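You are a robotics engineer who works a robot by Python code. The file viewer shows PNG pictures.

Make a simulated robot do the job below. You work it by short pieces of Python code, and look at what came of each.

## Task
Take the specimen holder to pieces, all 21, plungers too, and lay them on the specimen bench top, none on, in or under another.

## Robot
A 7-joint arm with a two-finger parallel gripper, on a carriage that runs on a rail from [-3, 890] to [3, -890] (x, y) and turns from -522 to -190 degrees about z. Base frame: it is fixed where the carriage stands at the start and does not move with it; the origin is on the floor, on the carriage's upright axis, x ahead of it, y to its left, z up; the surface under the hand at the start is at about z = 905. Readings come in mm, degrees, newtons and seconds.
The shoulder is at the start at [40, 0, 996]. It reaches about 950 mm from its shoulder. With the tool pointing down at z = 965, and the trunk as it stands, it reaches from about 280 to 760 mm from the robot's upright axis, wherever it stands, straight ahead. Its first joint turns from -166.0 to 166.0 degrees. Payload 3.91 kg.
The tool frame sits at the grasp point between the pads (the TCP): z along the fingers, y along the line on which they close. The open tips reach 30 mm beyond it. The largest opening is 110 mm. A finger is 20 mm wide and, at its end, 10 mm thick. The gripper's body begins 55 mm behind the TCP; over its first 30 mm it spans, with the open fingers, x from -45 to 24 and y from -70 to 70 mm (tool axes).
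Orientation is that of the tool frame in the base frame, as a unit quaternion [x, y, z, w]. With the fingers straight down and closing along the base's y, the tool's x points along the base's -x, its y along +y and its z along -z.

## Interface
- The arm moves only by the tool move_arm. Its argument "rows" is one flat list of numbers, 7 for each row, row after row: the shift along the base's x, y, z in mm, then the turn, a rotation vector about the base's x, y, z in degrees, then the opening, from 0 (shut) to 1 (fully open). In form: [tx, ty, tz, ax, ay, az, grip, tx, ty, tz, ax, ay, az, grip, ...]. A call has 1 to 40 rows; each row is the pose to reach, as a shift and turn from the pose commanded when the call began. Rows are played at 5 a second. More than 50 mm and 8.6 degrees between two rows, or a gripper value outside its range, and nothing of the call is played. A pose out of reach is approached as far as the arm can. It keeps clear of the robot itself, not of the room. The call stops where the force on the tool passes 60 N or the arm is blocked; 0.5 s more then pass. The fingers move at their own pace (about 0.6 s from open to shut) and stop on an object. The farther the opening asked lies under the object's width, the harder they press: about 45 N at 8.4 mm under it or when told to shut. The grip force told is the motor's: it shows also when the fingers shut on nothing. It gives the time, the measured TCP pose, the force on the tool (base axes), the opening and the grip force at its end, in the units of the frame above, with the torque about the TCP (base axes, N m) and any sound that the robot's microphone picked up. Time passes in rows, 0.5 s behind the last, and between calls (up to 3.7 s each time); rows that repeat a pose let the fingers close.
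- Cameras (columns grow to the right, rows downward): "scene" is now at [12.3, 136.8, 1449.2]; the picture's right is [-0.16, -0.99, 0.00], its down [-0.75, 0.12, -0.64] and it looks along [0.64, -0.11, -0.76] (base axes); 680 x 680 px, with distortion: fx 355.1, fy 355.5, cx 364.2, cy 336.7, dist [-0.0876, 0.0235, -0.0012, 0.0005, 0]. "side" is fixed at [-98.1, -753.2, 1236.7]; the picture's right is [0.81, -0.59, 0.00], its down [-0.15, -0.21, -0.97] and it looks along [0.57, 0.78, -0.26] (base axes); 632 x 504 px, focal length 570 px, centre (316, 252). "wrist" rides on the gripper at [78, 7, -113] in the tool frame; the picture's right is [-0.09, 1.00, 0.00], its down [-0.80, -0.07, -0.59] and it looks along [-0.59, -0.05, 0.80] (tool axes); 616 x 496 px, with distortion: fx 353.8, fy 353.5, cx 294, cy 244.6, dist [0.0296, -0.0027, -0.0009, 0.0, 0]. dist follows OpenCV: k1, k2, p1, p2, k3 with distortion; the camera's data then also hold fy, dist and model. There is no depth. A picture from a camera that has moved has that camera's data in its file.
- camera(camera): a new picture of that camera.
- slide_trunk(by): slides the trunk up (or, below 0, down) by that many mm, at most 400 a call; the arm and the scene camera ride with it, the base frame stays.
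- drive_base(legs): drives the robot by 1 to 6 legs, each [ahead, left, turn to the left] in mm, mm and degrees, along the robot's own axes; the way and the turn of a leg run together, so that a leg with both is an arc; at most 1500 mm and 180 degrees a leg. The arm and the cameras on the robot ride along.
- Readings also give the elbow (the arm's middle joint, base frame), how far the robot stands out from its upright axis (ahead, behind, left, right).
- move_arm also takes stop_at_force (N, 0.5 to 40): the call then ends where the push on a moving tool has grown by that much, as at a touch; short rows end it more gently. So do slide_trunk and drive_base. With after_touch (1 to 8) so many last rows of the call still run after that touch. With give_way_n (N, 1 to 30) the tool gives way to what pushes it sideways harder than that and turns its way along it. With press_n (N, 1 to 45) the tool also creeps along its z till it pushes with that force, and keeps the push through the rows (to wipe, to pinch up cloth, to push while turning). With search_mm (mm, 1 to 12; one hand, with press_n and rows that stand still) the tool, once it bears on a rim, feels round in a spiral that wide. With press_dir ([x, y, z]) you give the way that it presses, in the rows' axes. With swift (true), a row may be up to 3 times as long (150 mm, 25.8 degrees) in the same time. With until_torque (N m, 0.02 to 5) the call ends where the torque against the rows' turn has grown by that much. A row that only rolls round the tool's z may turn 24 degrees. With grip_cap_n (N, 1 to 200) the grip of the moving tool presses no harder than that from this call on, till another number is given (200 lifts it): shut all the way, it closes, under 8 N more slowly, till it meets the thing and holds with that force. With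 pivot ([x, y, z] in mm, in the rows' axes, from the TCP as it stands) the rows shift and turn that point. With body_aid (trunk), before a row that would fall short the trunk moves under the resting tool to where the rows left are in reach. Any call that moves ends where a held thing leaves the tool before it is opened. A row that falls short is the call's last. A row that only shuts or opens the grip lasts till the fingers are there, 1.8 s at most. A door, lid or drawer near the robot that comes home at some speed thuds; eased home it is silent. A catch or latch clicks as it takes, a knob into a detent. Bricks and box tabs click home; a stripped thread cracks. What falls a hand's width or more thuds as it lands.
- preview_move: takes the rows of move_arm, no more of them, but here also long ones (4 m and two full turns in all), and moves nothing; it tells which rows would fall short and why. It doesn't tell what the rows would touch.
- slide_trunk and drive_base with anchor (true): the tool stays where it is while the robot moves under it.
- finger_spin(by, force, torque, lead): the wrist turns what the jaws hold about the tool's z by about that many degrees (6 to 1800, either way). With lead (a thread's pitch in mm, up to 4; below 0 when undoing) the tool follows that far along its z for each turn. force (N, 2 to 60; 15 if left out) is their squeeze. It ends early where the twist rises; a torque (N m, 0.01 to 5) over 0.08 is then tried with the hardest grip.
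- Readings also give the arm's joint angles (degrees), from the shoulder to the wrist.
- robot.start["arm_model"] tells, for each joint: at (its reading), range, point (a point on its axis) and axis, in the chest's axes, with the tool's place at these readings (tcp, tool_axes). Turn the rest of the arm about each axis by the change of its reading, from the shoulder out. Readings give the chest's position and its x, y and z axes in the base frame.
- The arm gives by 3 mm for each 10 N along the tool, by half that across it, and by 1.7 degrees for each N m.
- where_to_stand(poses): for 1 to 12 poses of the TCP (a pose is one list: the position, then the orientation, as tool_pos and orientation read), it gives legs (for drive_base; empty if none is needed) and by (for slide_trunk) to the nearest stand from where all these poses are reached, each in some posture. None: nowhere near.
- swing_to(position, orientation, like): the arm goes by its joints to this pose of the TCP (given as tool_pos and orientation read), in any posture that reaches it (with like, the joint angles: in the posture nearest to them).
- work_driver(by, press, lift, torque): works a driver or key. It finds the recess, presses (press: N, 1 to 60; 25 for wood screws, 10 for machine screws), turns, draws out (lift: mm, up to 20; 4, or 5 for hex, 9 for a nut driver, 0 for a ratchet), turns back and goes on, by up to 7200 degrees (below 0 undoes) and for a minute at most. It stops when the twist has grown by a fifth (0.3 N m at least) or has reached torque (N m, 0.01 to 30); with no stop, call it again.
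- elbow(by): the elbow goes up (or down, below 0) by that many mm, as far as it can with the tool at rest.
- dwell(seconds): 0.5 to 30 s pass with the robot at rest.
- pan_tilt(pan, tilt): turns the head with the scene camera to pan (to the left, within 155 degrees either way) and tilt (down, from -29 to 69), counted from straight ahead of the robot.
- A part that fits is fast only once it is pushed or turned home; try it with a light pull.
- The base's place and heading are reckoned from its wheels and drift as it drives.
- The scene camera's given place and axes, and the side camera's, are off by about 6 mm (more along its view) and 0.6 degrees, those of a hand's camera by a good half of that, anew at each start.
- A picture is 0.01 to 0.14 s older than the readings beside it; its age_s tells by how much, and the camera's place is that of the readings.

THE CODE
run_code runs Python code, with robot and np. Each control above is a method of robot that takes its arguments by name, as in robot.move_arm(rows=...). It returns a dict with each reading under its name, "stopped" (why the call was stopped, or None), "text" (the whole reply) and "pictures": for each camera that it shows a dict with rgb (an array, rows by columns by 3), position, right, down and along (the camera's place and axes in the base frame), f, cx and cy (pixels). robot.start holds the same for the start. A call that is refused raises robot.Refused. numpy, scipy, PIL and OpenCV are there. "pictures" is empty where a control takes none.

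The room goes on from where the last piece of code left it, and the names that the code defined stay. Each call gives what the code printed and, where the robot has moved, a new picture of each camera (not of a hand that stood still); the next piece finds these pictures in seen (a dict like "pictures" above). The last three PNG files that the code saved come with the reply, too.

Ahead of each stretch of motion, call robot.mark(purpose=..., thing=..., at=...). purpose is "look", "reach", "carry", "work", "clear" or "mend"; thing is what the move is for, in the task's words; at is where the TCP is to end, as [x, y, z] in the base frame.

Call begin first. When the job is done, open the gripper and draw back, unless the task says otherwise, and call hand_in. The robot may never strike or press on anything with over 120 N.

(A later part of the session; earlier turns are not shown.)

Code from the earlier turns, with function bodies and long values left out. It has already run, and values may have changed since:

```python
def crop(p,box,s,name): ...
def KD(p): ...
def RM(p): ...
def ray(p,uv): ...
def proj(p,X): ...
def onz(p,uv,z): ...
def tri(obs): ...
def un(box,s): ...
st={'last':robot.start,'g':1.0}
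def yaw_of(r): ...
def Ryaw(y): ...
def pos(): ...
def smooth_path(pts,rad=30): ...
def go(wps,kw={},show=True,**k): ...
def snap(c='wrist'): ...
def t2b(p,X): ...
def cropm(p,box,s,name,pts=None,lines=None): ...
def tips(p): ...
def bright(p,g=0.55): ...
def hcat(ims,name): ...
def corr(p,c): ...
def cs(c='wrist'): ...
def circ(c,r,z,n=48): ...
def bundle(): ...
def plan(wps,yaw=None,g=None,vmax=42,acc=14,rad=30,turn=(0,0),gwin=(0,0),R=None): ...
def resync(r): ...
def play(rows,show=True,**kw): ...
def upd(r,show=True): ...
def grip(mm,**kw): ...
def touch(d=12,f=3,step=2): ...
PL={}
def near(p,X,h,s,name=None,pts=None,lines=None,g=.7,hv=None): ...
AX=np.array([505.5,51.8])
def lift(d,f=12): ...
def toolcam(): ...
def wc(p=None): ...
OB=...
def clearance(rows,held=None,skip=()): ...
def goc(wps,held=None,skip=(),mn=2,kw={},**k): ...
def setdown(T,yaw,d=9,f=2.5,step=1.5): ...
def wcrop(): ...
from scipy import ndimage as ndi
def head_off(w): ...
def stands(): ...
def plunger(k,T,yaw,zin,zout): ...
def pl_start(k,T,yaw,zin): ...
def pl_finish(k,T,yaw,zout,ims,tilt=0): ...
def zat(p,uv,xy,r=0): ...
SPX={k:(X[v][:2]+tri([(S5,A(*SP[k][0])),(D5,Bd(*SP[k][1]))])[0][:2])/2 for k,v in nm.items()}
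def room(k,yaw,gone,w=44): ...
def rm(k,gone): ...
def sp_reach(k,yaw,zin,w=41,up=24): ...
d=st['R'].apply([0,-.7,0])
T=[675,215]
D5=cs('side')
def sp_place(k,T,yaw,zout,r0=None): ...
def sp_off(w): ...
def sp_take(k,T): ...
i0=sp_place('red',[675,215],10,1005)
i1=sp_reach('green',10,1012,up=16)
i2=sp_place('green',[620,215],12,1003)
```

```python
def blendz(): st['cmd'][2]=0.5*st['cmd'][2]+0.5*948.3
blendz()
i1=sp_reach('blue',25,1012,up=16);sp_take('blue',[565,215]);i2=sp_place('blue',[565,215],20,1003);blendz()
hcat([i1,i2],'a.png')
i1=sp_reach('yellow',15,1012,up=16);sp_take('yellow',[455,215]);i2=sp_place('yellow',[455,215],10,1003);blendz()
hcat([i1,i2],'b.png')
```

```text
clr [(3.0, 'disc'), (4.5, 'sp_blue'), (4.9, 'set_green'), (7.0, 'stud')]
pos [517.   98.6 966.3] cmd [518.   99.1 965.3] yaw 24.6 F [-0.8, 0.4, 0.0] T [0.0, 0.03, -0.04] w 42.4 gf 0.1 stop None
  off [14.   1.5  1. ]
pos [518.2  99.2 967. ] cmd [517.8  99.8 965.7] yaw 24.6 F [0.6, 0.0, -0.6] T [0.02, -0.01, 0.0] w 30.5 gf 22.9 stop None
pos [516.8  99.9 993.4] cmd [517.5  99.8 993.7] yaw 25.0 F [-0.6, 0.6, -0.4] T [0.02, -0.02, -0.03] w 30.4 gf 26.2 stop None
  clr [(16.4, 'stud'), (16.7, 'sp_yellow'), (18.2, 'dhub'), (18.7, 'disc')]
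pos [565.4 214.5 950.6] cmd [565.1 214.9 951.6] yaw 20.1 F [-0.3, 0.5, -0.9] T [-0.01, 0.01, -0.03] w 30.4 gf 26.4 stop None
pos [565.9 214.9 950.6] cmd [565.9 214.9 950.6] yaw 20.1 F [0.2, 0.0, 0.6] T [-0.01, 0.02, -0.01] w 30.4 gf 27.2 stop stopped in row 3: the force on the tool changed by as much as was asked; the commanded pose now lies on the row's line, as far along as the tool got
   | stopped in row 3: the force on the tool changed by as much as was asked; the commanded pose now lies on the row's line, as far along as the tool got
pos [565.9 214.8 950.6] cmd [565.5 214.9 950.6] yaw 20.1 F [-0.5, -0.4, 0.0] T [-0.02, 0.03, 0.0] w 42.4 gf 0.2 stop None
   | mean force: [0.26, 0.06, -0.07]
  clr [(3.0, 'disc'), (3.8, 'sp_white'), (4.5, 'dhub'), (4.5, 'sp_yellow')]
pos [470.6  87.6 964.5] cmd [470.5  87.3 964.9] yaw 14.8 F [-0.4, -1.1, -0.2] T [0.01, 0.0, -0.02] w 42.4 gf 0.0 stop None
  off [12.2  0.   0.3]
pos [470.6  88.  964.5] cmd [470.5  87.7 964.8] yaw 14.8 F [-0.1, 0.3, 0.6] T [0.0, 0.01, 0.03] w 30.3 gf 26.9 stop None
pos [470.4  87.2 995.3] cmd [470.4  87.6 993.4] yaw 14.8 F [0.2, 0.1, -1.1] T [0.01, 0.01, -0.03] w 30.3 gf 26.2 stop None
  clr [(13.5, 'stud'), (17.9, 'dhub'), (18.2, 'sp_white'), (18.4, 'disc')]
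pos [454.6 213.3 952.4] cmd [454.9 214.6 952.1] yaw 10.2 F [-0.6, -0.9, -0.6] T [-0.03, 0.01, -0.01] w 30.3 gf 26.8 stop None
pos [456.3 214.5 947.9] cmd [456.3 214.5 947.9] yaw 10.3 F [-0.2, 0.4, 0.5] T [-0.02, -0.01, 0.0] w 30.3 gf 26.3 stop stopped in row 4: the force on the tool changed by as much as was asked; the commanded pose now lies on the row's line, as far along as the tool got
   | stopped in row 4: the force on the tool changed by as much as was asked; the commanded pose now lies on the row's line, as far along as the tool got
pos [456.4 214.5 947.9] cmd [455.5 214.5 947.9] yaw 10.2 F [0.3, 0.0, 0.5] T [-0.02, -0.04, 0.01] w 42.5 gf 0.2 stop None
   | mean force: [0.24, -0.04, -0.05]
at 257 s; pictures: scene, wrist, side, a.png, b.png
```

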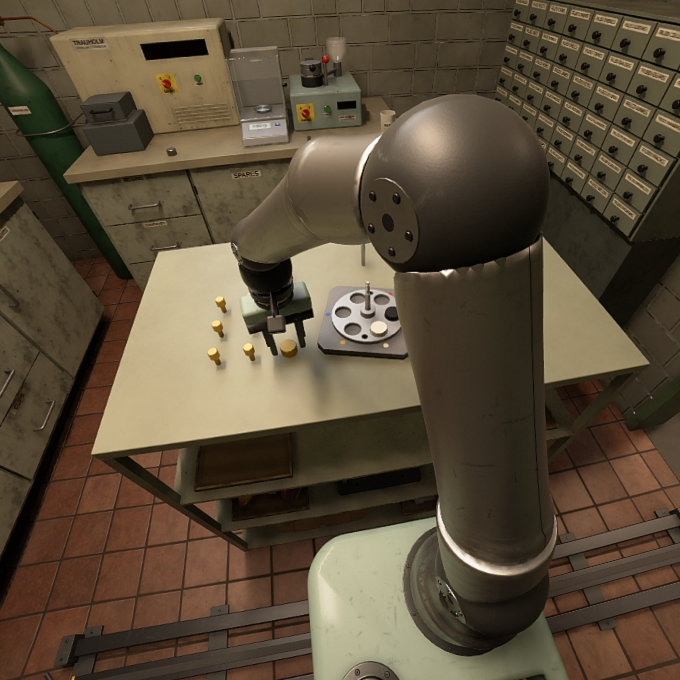

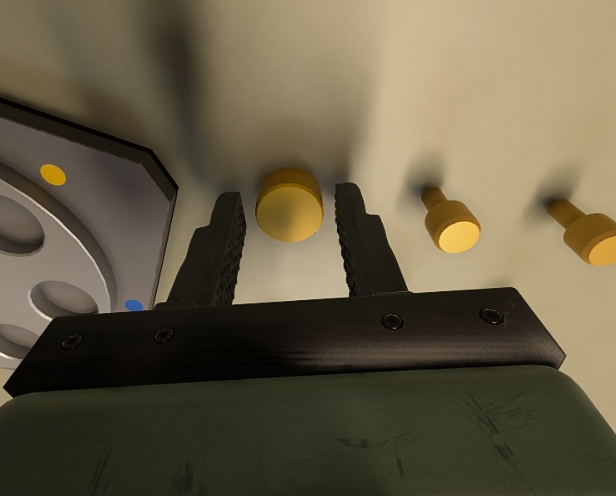

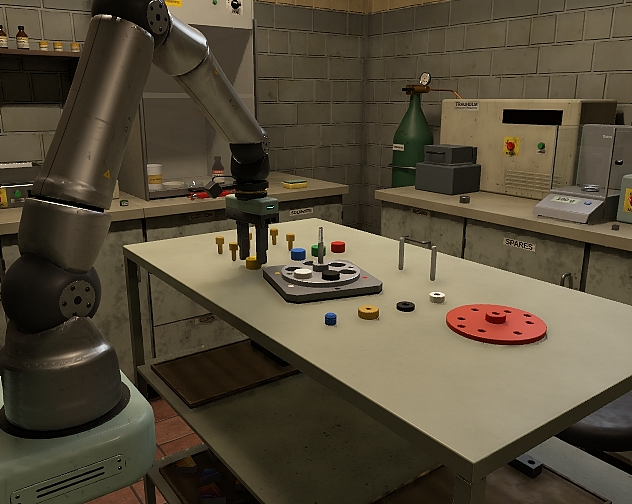

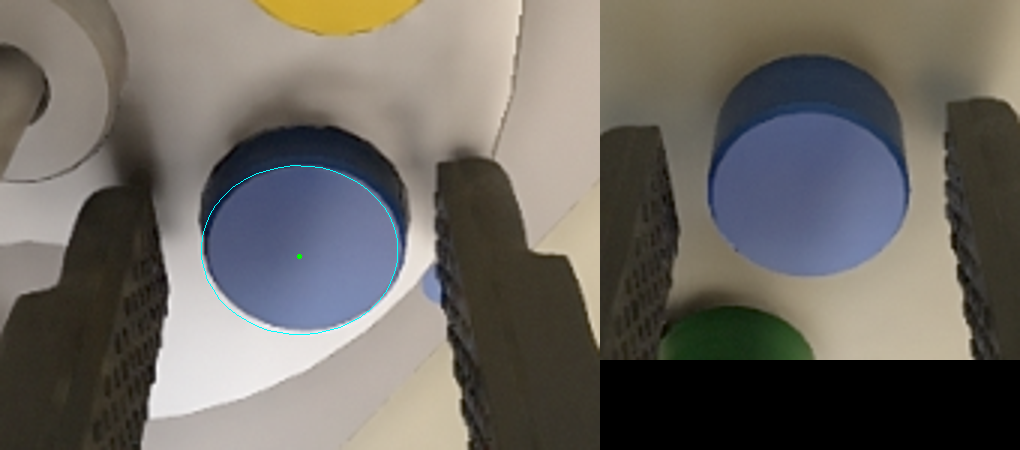

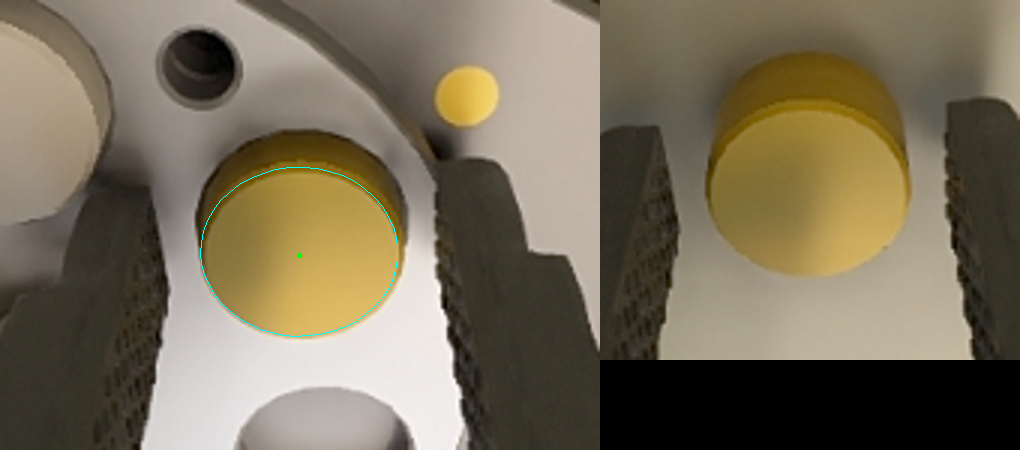

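```python
i1=sp_reach('white',5,1012,up=16);sp_take('white',[400,215]);i2=sp_place('white',[400,215],15,1003);blendz()
hcat([i1,i2],'a.png')
i1=sp_reach('black',25,1072,up=20);sp_take('black',[510,215]);i2=sp_place('black',[510,215],5,1082,26);blendz()
hcat([i1,i2],'b.png')
D5=cs('side');cropm(bright(D5,.7),(265,215,385,305),10,'c.png')
```

```text
clr [(3.0, 'disc'), (4.3, 'set_yellow'), (4.5, 'sp_white'), (7.0, 'stud')]
pos [456.3  40.  964.5] cmd [456.8  39.4 964.9] yaw 4.9 F [0.1, 0.3, 0.2] T [0.0, 0.0, -0.01] w 42.5 gf 0.0 stop None
  off [ 5.9  0.  -0. ]
pos [456.3  39.9 964.3] cmd [456.7  39.5 964.7] yaw 4.9 F [0.3, 0.6, -0.6] T [-0.02, -0.02, 0.0] w 30.1 gf 26.8 stop None
   | mean force: [-0.06, 0.05, 0.03]
pos [455.9  40.6 993.9] cmd [456.5  39.8 993. ] yaw 5.0 F [0.6, -0.5, -0.1] T [0.02, 0.01, 0.0] w 30.1 gf 26.4 stop None
  clr [(18.0, 'disc'), (18.5, 'sp_black'), (19.5, 'dhub'), (20.9, 'set_yellow')]
pos [400.8 216.1 951.4] cmd [400.2 215.3 951.9] yaw 14.7 F [1.5, 1.0, -0.1] T [0.01, 0.0, -0.02] w 30.1 gf 26.2 stop None
pos [400.3 215.6 949.9] cmd [400.3 215.6 949.9] yaw 14.7 F [-0.1, -0.5, -0.4] T [-0.01, 0.0, 0.0] w 30.1 gf 26.7 stop stopped in row 5: the force on the tool changed by as much as was asked; the commanded pose now lies on the row's line, as far along as the tool got
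   | stopped in row 5: the force on the tool changed by as much as was asked; the commanded pose now lies on the row's line, as far along as the tool got
pos [400.3 215.6 949.8] cmd [400.2 215.4 949.9] yaw 15.3 F [0.6, 0.7, -0.1] T [-0.04, 0.0, -0.01] w 42.5 gf 0.0 stop None
   | mean force: [0.01, -0.18, -0.12]
  clr [(3.0, 'disc'), (4.5, 'sp_black'), (4.7, 'set_white'), (7.0, 'stud')]
pos [492.9   2.  964.5] cmd [492.3   3.4 964.9] yaw 24.8 F [0.5, 1.2, -0.4] T [0.0, 0.03, -0.02] w 42.5 gf 0.0 stop None
  off [15.2  1.   0.6]
pos [492.6   4.2 964.3] cmd [492.2   4.  964.7] yaw 24.7 F [0.0, -1.5, 0.4] T [-0.03, -0.03, 0.02] w 30.3 gf 22.7 stop None
pos [490.5   3.1 992.7] cmd [491.7   3.8 992.7] yaw 24.7 F [0.1, -0.6, -0.8] T [0.03, 0.0, 0.0] w 30.2 gf 26.9 stop None
  clr [(16.6, 'stud'), (17.2, 'dhub'), (17.7, 'disc'), (19.3, 'base')]
pos [509.7 216.1 951.3] cmd [509.9 215.3 951.8] yaw 5.2 F [-0.4, 0.3, -0.6] T [-0.02, -0.01, 0.03] w 30.2 gf 27.3 stop None
pos [509.7 215.7 947.9] cmd [509.7 215.7 947.9] yaw 5.3 F [-0.6, 0.1, 0.0] T [0.01, 0.0, -0.03] w 30.2 gf 26.4 stop stopped in row 4: the force on the tool changed by as much as was asked; the commanded pose now lies on the row's line, as far along as the tool got
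   | stopped in row 4: the force on the tool changed by as much as was asked; the commanded pose now lies on the row's line, as far along as the tool got
pos [509.2 215.7 947.8] cmd [509.7 215.5 947.9] yaw 5.3 F [0.1, -0.2, -0.1] T [0.0, 0.01, -0.01] w 42.2 gf 0.1 stop None
   | mean force: [0.18, 0.22, 0.16]
at 277 s; pictures: scene, wrist, side, a.png, b.png, c.png
```

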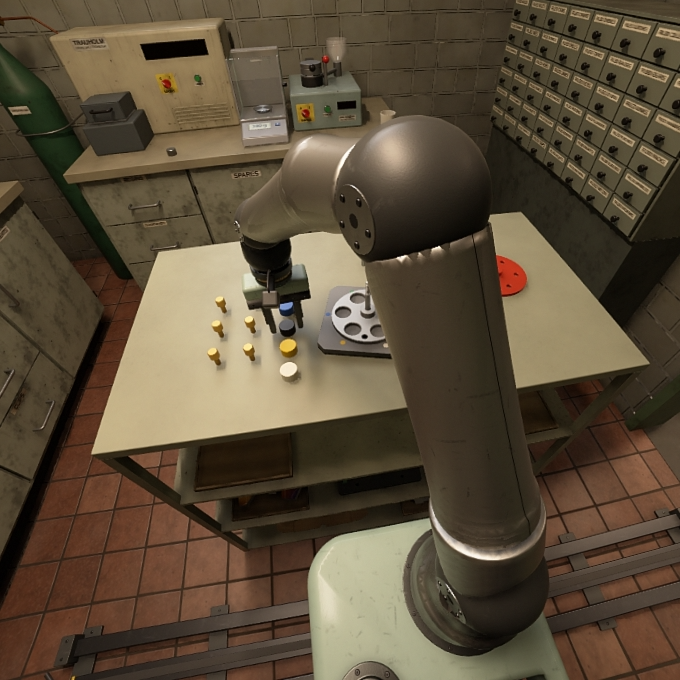

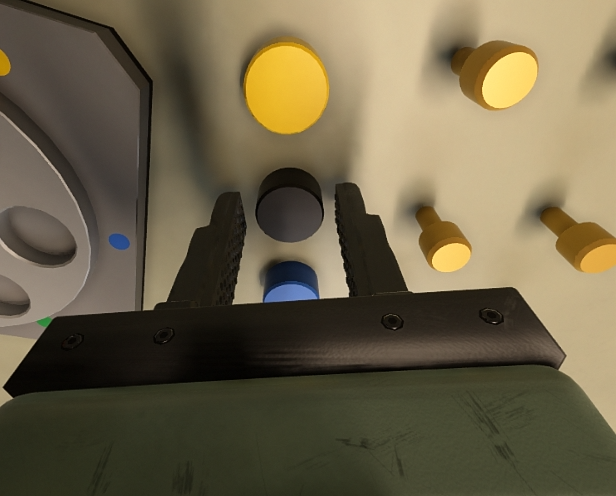

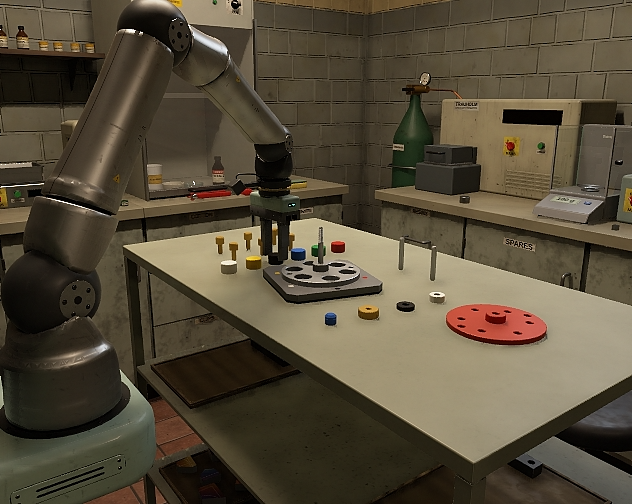

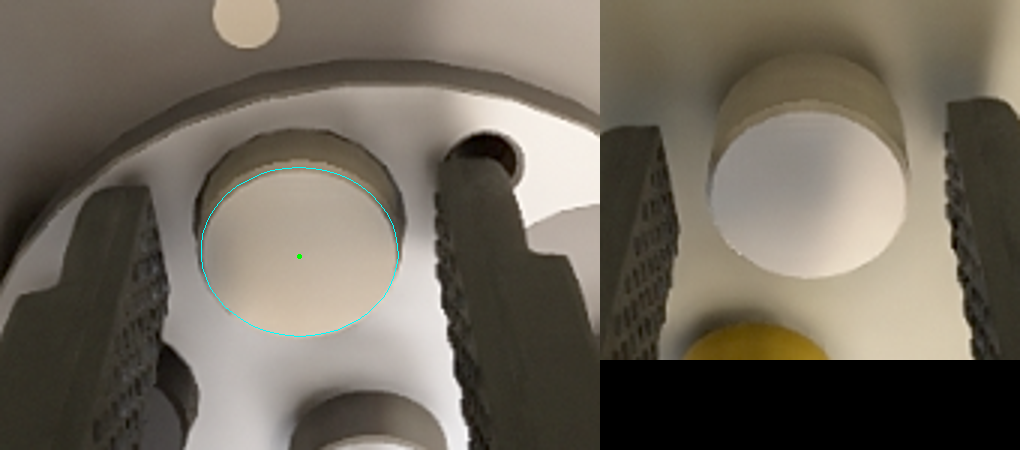

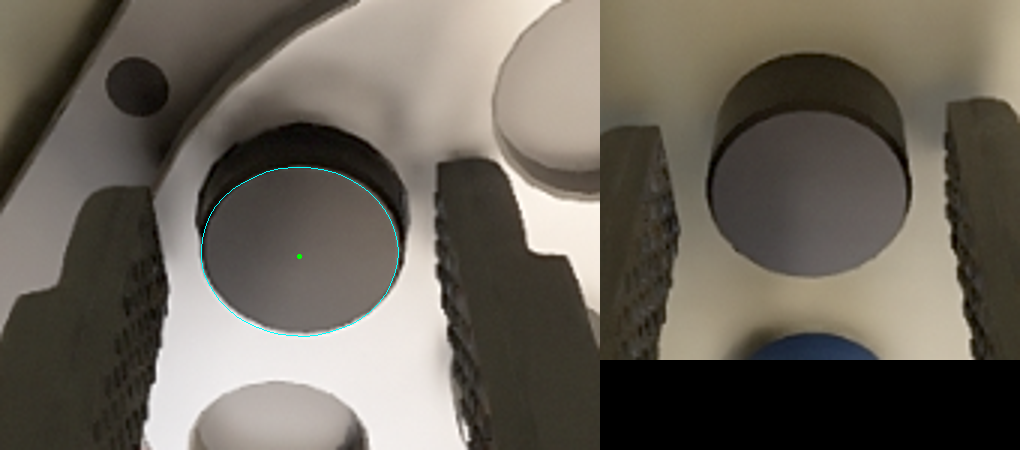

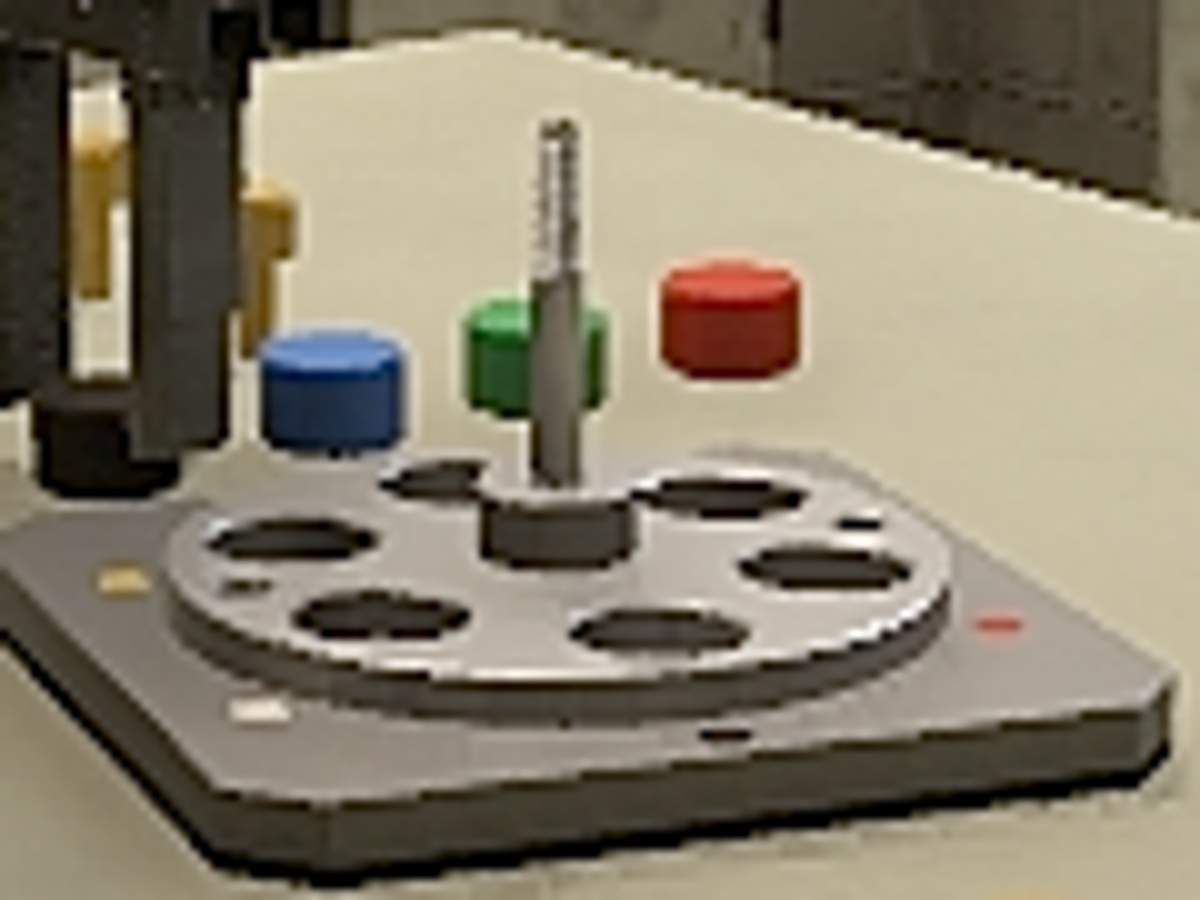

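```python
c=st['cmd'].copy();G=AX+[-.3,0]
robot.mark(purpose='reach',thing='grey carrier disc of the specimen holder',at=[*G,965.3])
r=goc([[c[0],c[1],1068],[*G,1068],[*G,965.3]],yaw=0,g=44/110,rad=[80,25],turn=(25,100),gwin=(25,100))
W5=wc();D5=cs('side')
cropm(bright(W5,.7),(210,130,370,290),6,'b.png',t2b(W5,[[0,0,20.3]]),[circ(st['cmd'],14,945)]);cropm(bright(D5,.7),(275,205,365,295),10,'c.png',tips(D5))
```

```text
clr [(3.3, 'disc'), (4.5, 'set_black'), (7.0, 'dhub'), (7.3, 'stud')]
pos [504.3  52.1 965.1] cmd [505.   51.9 965.2] yaw 0.0 F [0.0, 0.4, 1.0] T [-0.01, 0.02, -0.01] w 42.2 gf 0.0 stop None
at 280 s; pictures: scene, wrist, side, b.png, c.png
```

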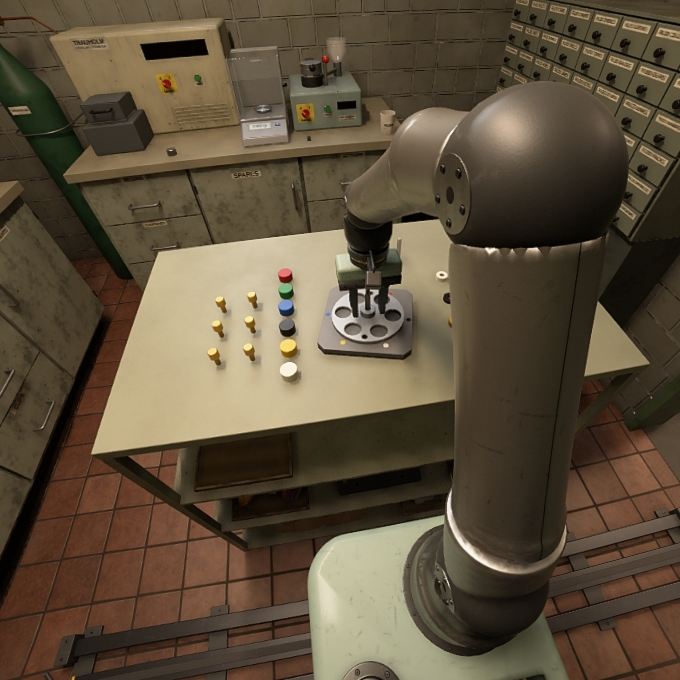

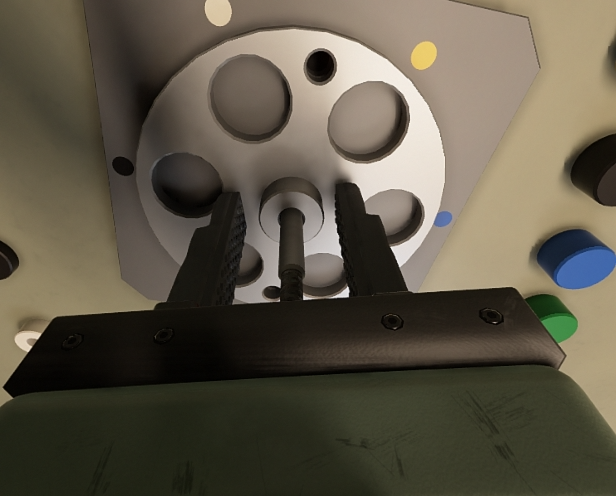

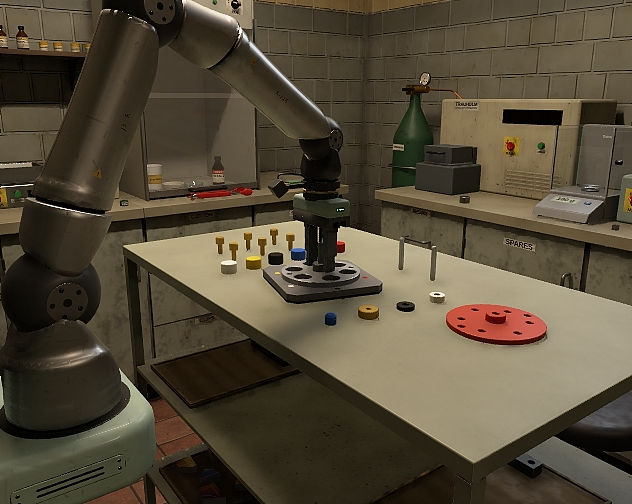

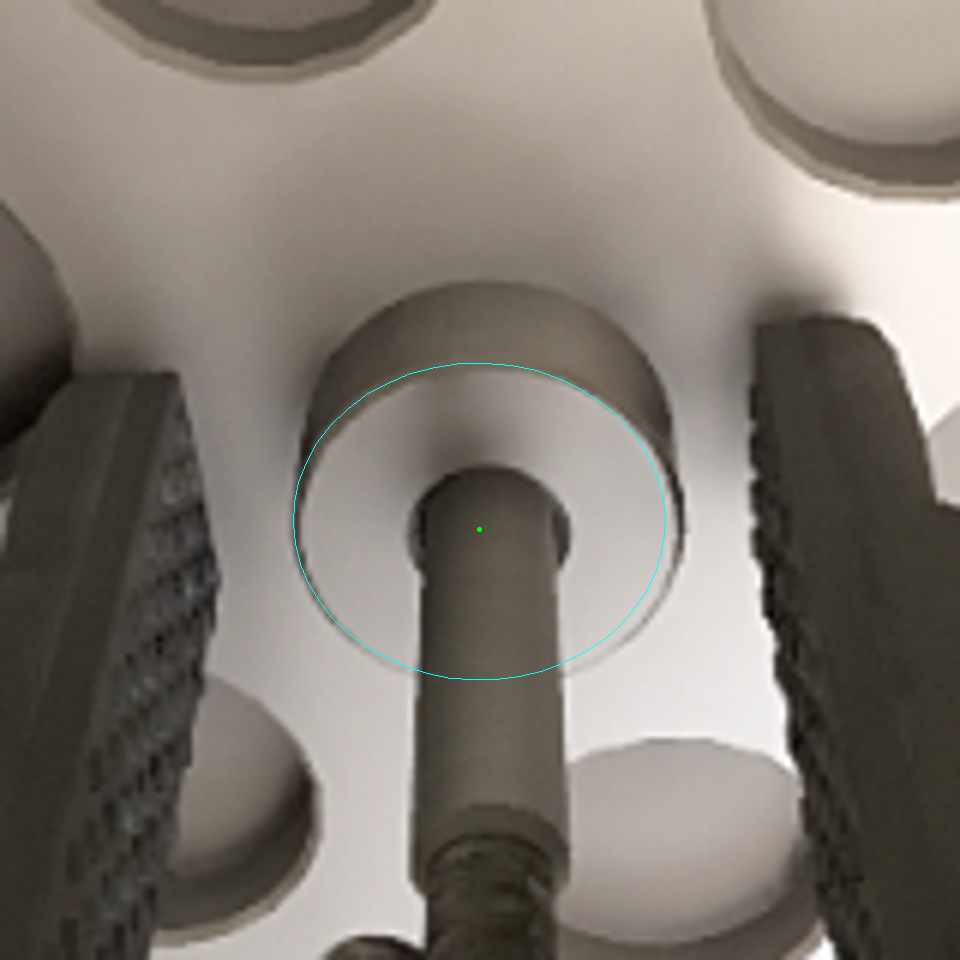

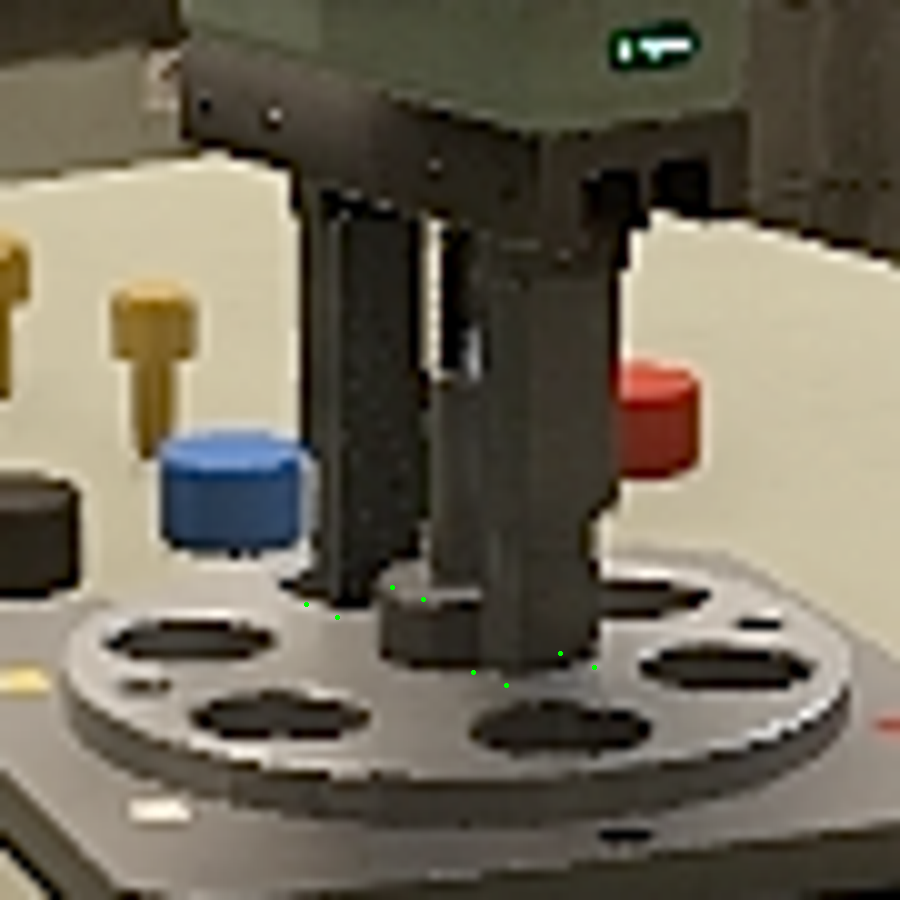

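```python
r=play([[.2,.7,0,0,0,0,34/110],[.2,.7,0,0,0,0,0]])
T=[425,-255];PL['disc']=T
robot.mark(purpose='carry',thing='grey carrier disc of the specimen holder',at=[*T,948])
r=lift(48,20)
W5=wc();D5=cs('side')
cropm(bright(W5,.7),(210,130,370,290),6,'b.png',None,[circ(AX,3,1013)]);cropm(bright(D5,.7),(275,205,365,295),10,'c.png')
```

```text
pos [504.3  52.5 965.2] cmd [505.2  52.6 965.2] yaw -0.0 F [-2.8, 0.2, 0.4] T [-0.02, 0.01, -0.02] w 29.7 gf 44.8 stop None
pos [ 506.1   51.9 1013.2] cmd [ 505.2   52.6 1013.2] yaw -0.0 F [-0.7, -0.7, -9.8] T [0.02, 0.03, 0.01] w 29.6 gf 45.7 stop None
at 284 s; pictures: scene, wrist, side, b.png, c.png
```

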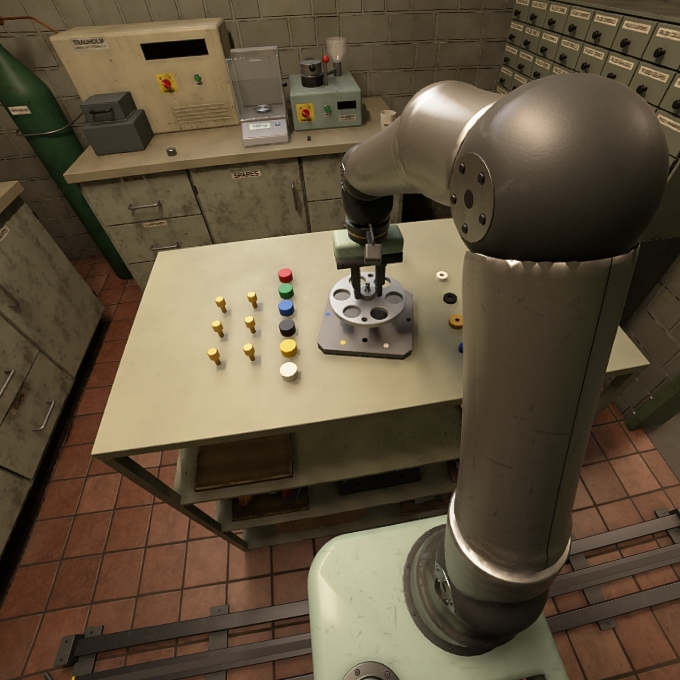

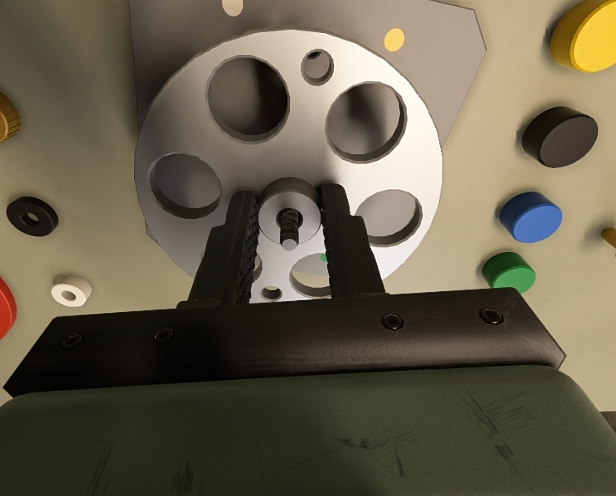

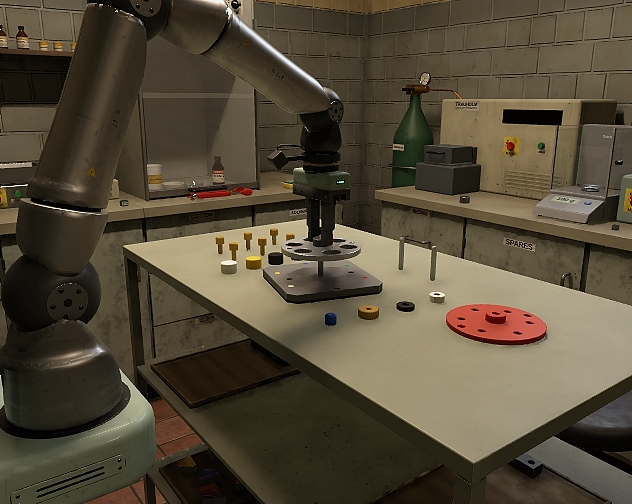

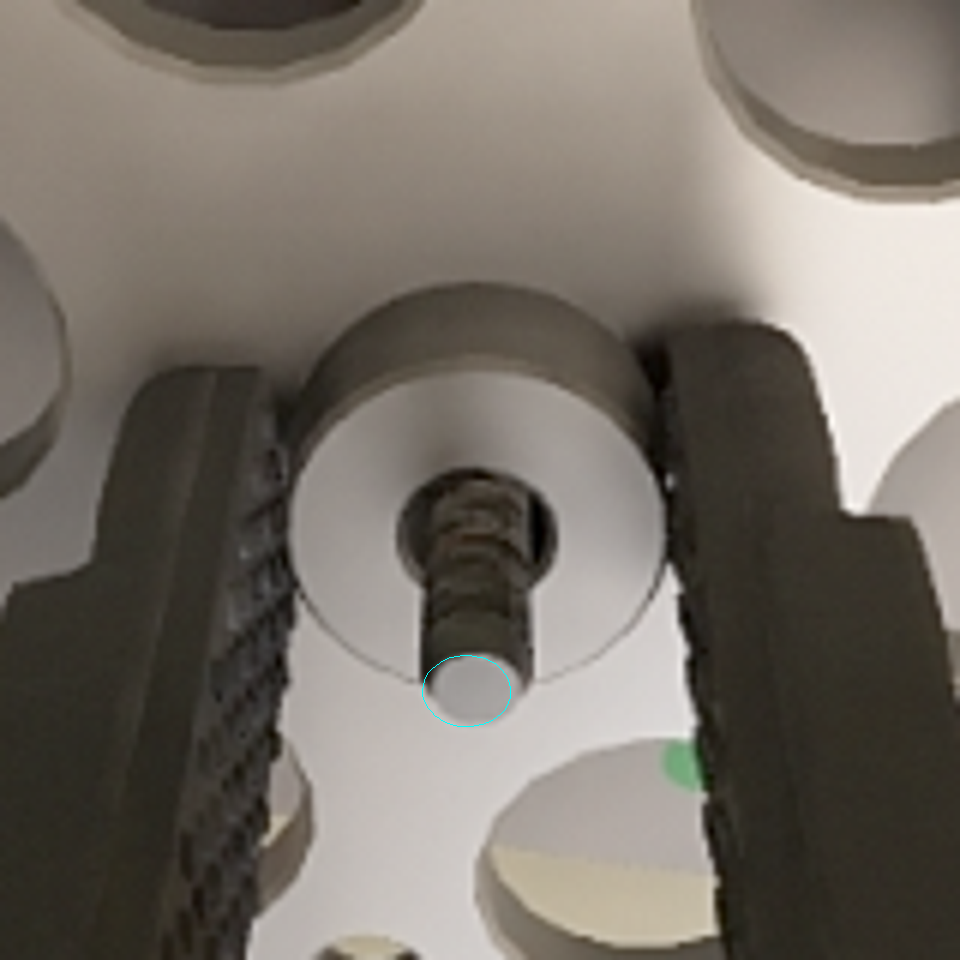

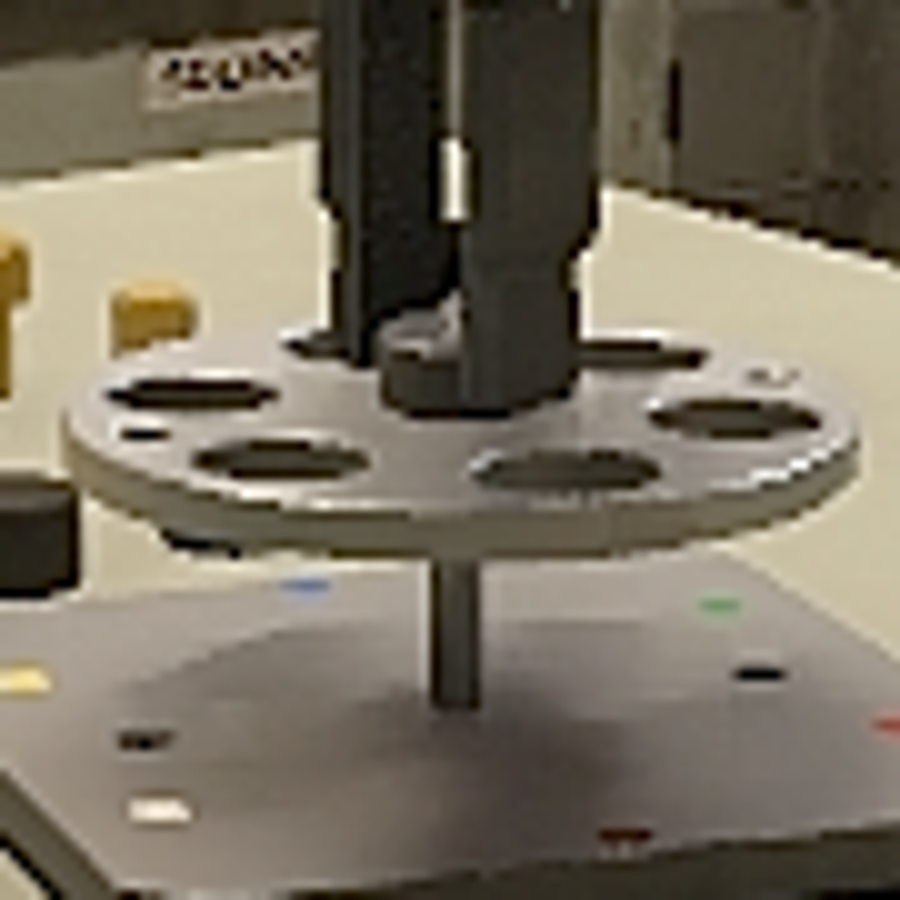

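```python
r=lift(54,12);assert not r['stopped']
del OB['disc'],OB['dhub']
r=goc([[*T,1076],[*T,953]],held=[(73,44)],yaw=0,rad=70,vmax=32,acc=8)
r=setdown(T,0,15,8)
W5=wc();D5=cs('side');S5=cs('scene')
cropm(bright(D5,.7),(255,215,395,315),9,'a.png');cropm(bright(S5,.7),(305,260,430,370),8,'b.png');near(D5,[*T,915],80,6,'c.png')
```

```text
pos [ 506.1   52.8 1067.7] cmd [ 505.2   52.6 1067.2] yaw 0.0 F [-0.7, -0.6, -10.1] T [-0.01, 0.04, -0.01] w 29.6 gf 45.0 stop None
  clr [(10.2, 'stud'), (29.3, 'set_plate'), (48.4, 'nut'), (58.4, 'cap')]
pos [ 426.2 -255.1  953.2] cmd [ 425. -255.  953.] yaw 0.0 F [0.2, -0.1, -10.2] T [0.0, 0.01, 0.0] w 29.6 gf 45.2 stop None
pos [ 425.8 -256.2  949.6] cmd [ 425.8 -256.2  949.6] yaw 0.0 F [-0.2, -0.8, -8.5] T [-0.05, 0.01, 0.02] w 29.6 gf 45.1 stop stopped in row 6: the force on the tool changed by as much as was asked; the commanded pose now lies on the row's line, as far along as the tool got
   | stopped in row 6: the force on the tool changed by as much as was asked; the commanded pose now lies on the row's line, as far along as the tool got
c.png box (328, 265, 488, 425) s 6
at 292 s; pictures: scene, wrist, side, a.png, b.png, c.png
```

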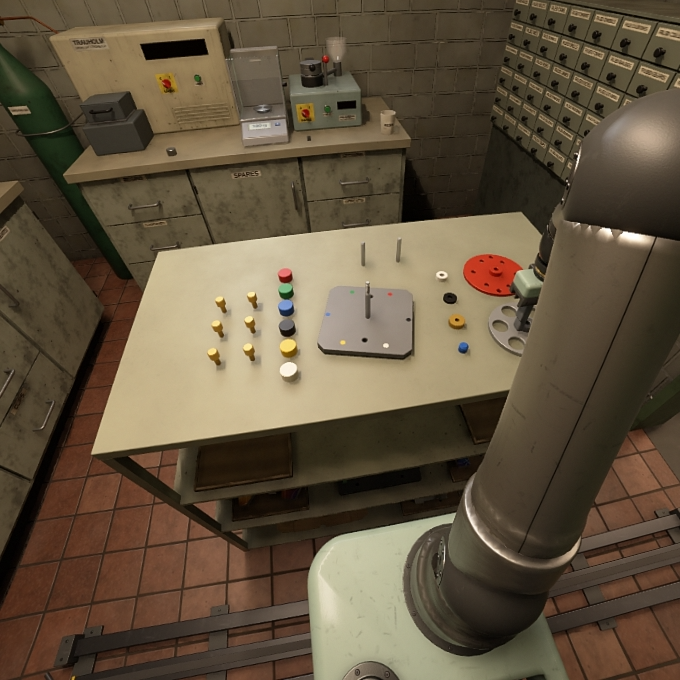

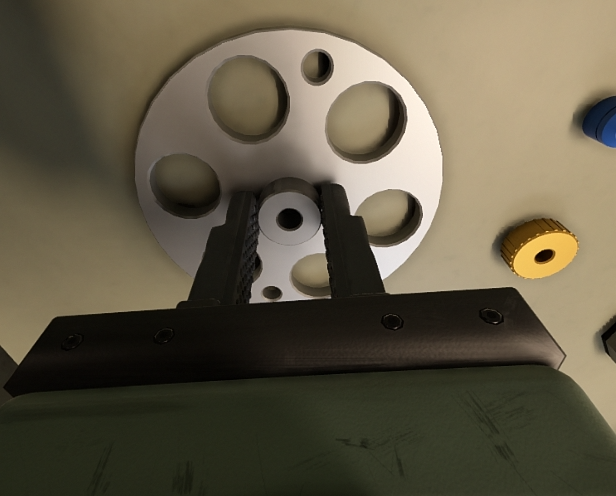

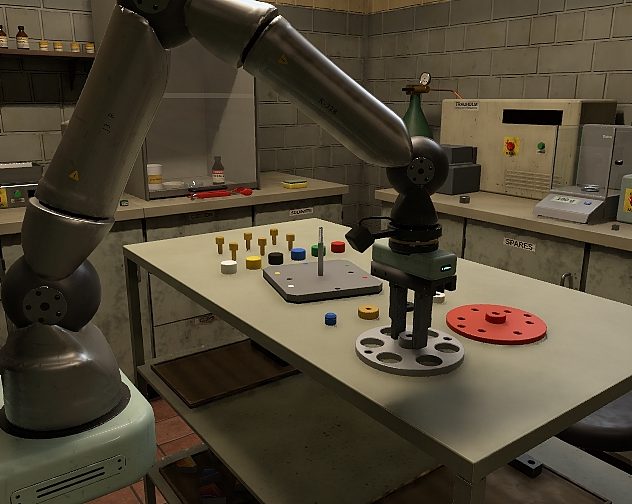

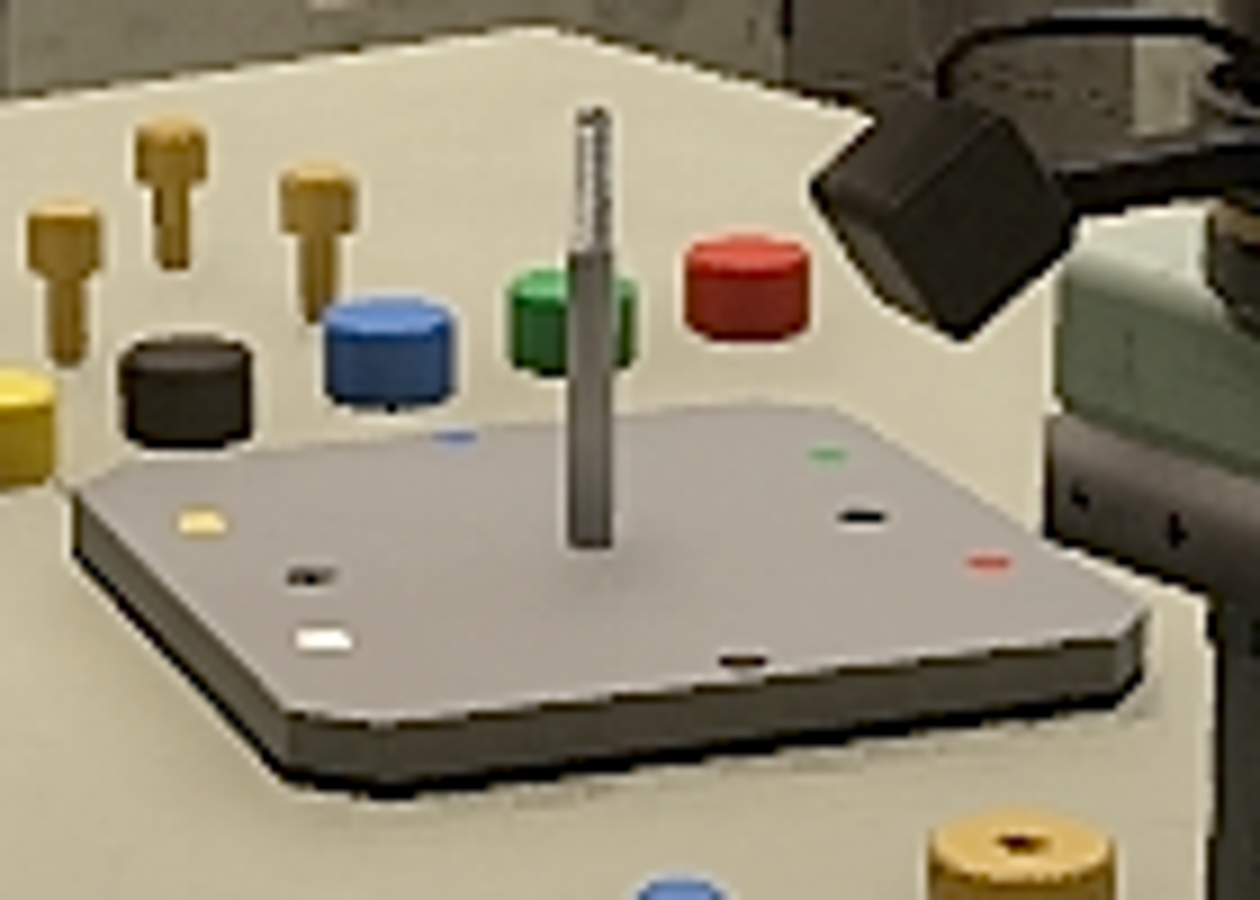

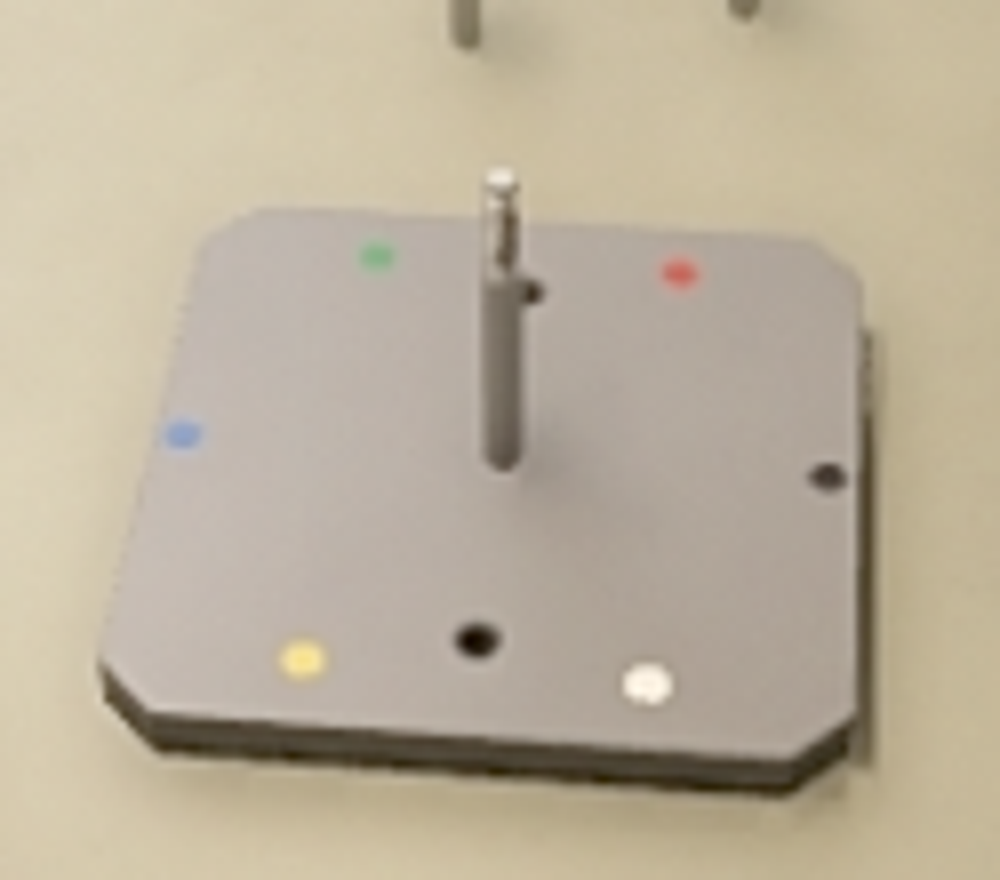

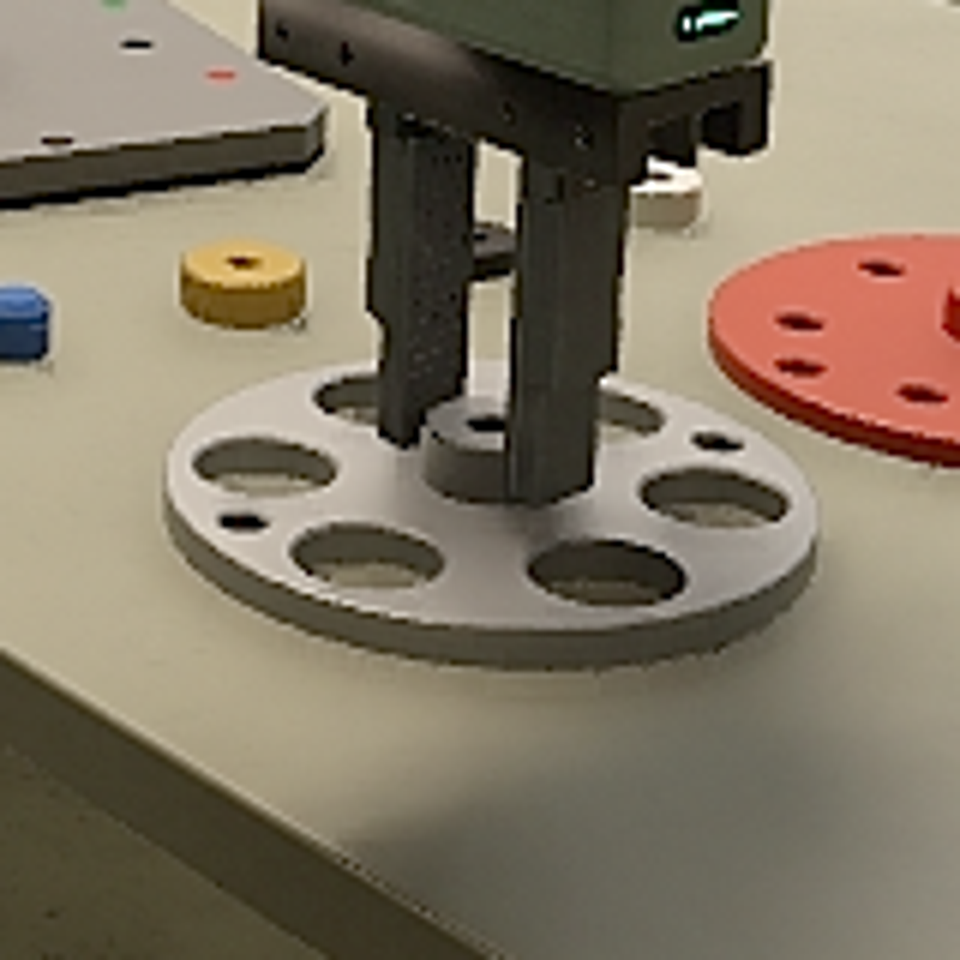

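```python
robot.mark(purpose='clear',thing='grey carrier disc of the specimen holder',at=[*T,949])
r=play([[0,0,-1,0,0,0,26/110],[0,0,-1,0,0,0,41/110]])
st['cmd'][2]=r['tool_pos'][2]
OB['set_disc']=(*T,73,915);OB['set_dhub']=(*T,15,928)
c=st['cmd'].copy()
robot.mark(purpose='clear',thing='grey carrier disc of the specimen holder',at=[490,35,1062])
r=goc([[c[0],c[1],1055],[490,35,1062]],yaw=0,rad=80,mn=1)
W5=wc();D5=cs('side')
near(W5,[*AX,922],110,5,'a.png',g=.9,hv=90);near(W5,[*AX,925],28,16,'b.png',g=.9)
```

```text
pos [ 426.  -257.3  949. ] cmd [ 425.4 -255.8  948.7] yaw 0.0 F [-0.4, 0.8, 0.5] T [-0.01, -0.02, 0.01] w 41.2 gf 0.1 stop None
  clr [(4.0, 'set_disc'), (4.7, 'set_dhub'), (18.2, 'stud'), (76.6, 'nut')]
pos [ 488.5   34.7 1061.7] cmd [ 489.6   34.9 1061.9] yaw 0.1 F [0.0, 0.7, -0.6] T [0.04, 0.02, -0.01] w 41.2 gf 0.0 stop None
a.png box (205, 59, 425, 239) s 5
b.png box (287, 123, 343, 179) s 16
at 296 s; pictures: scene, wrist, side, a.png, b.png
```

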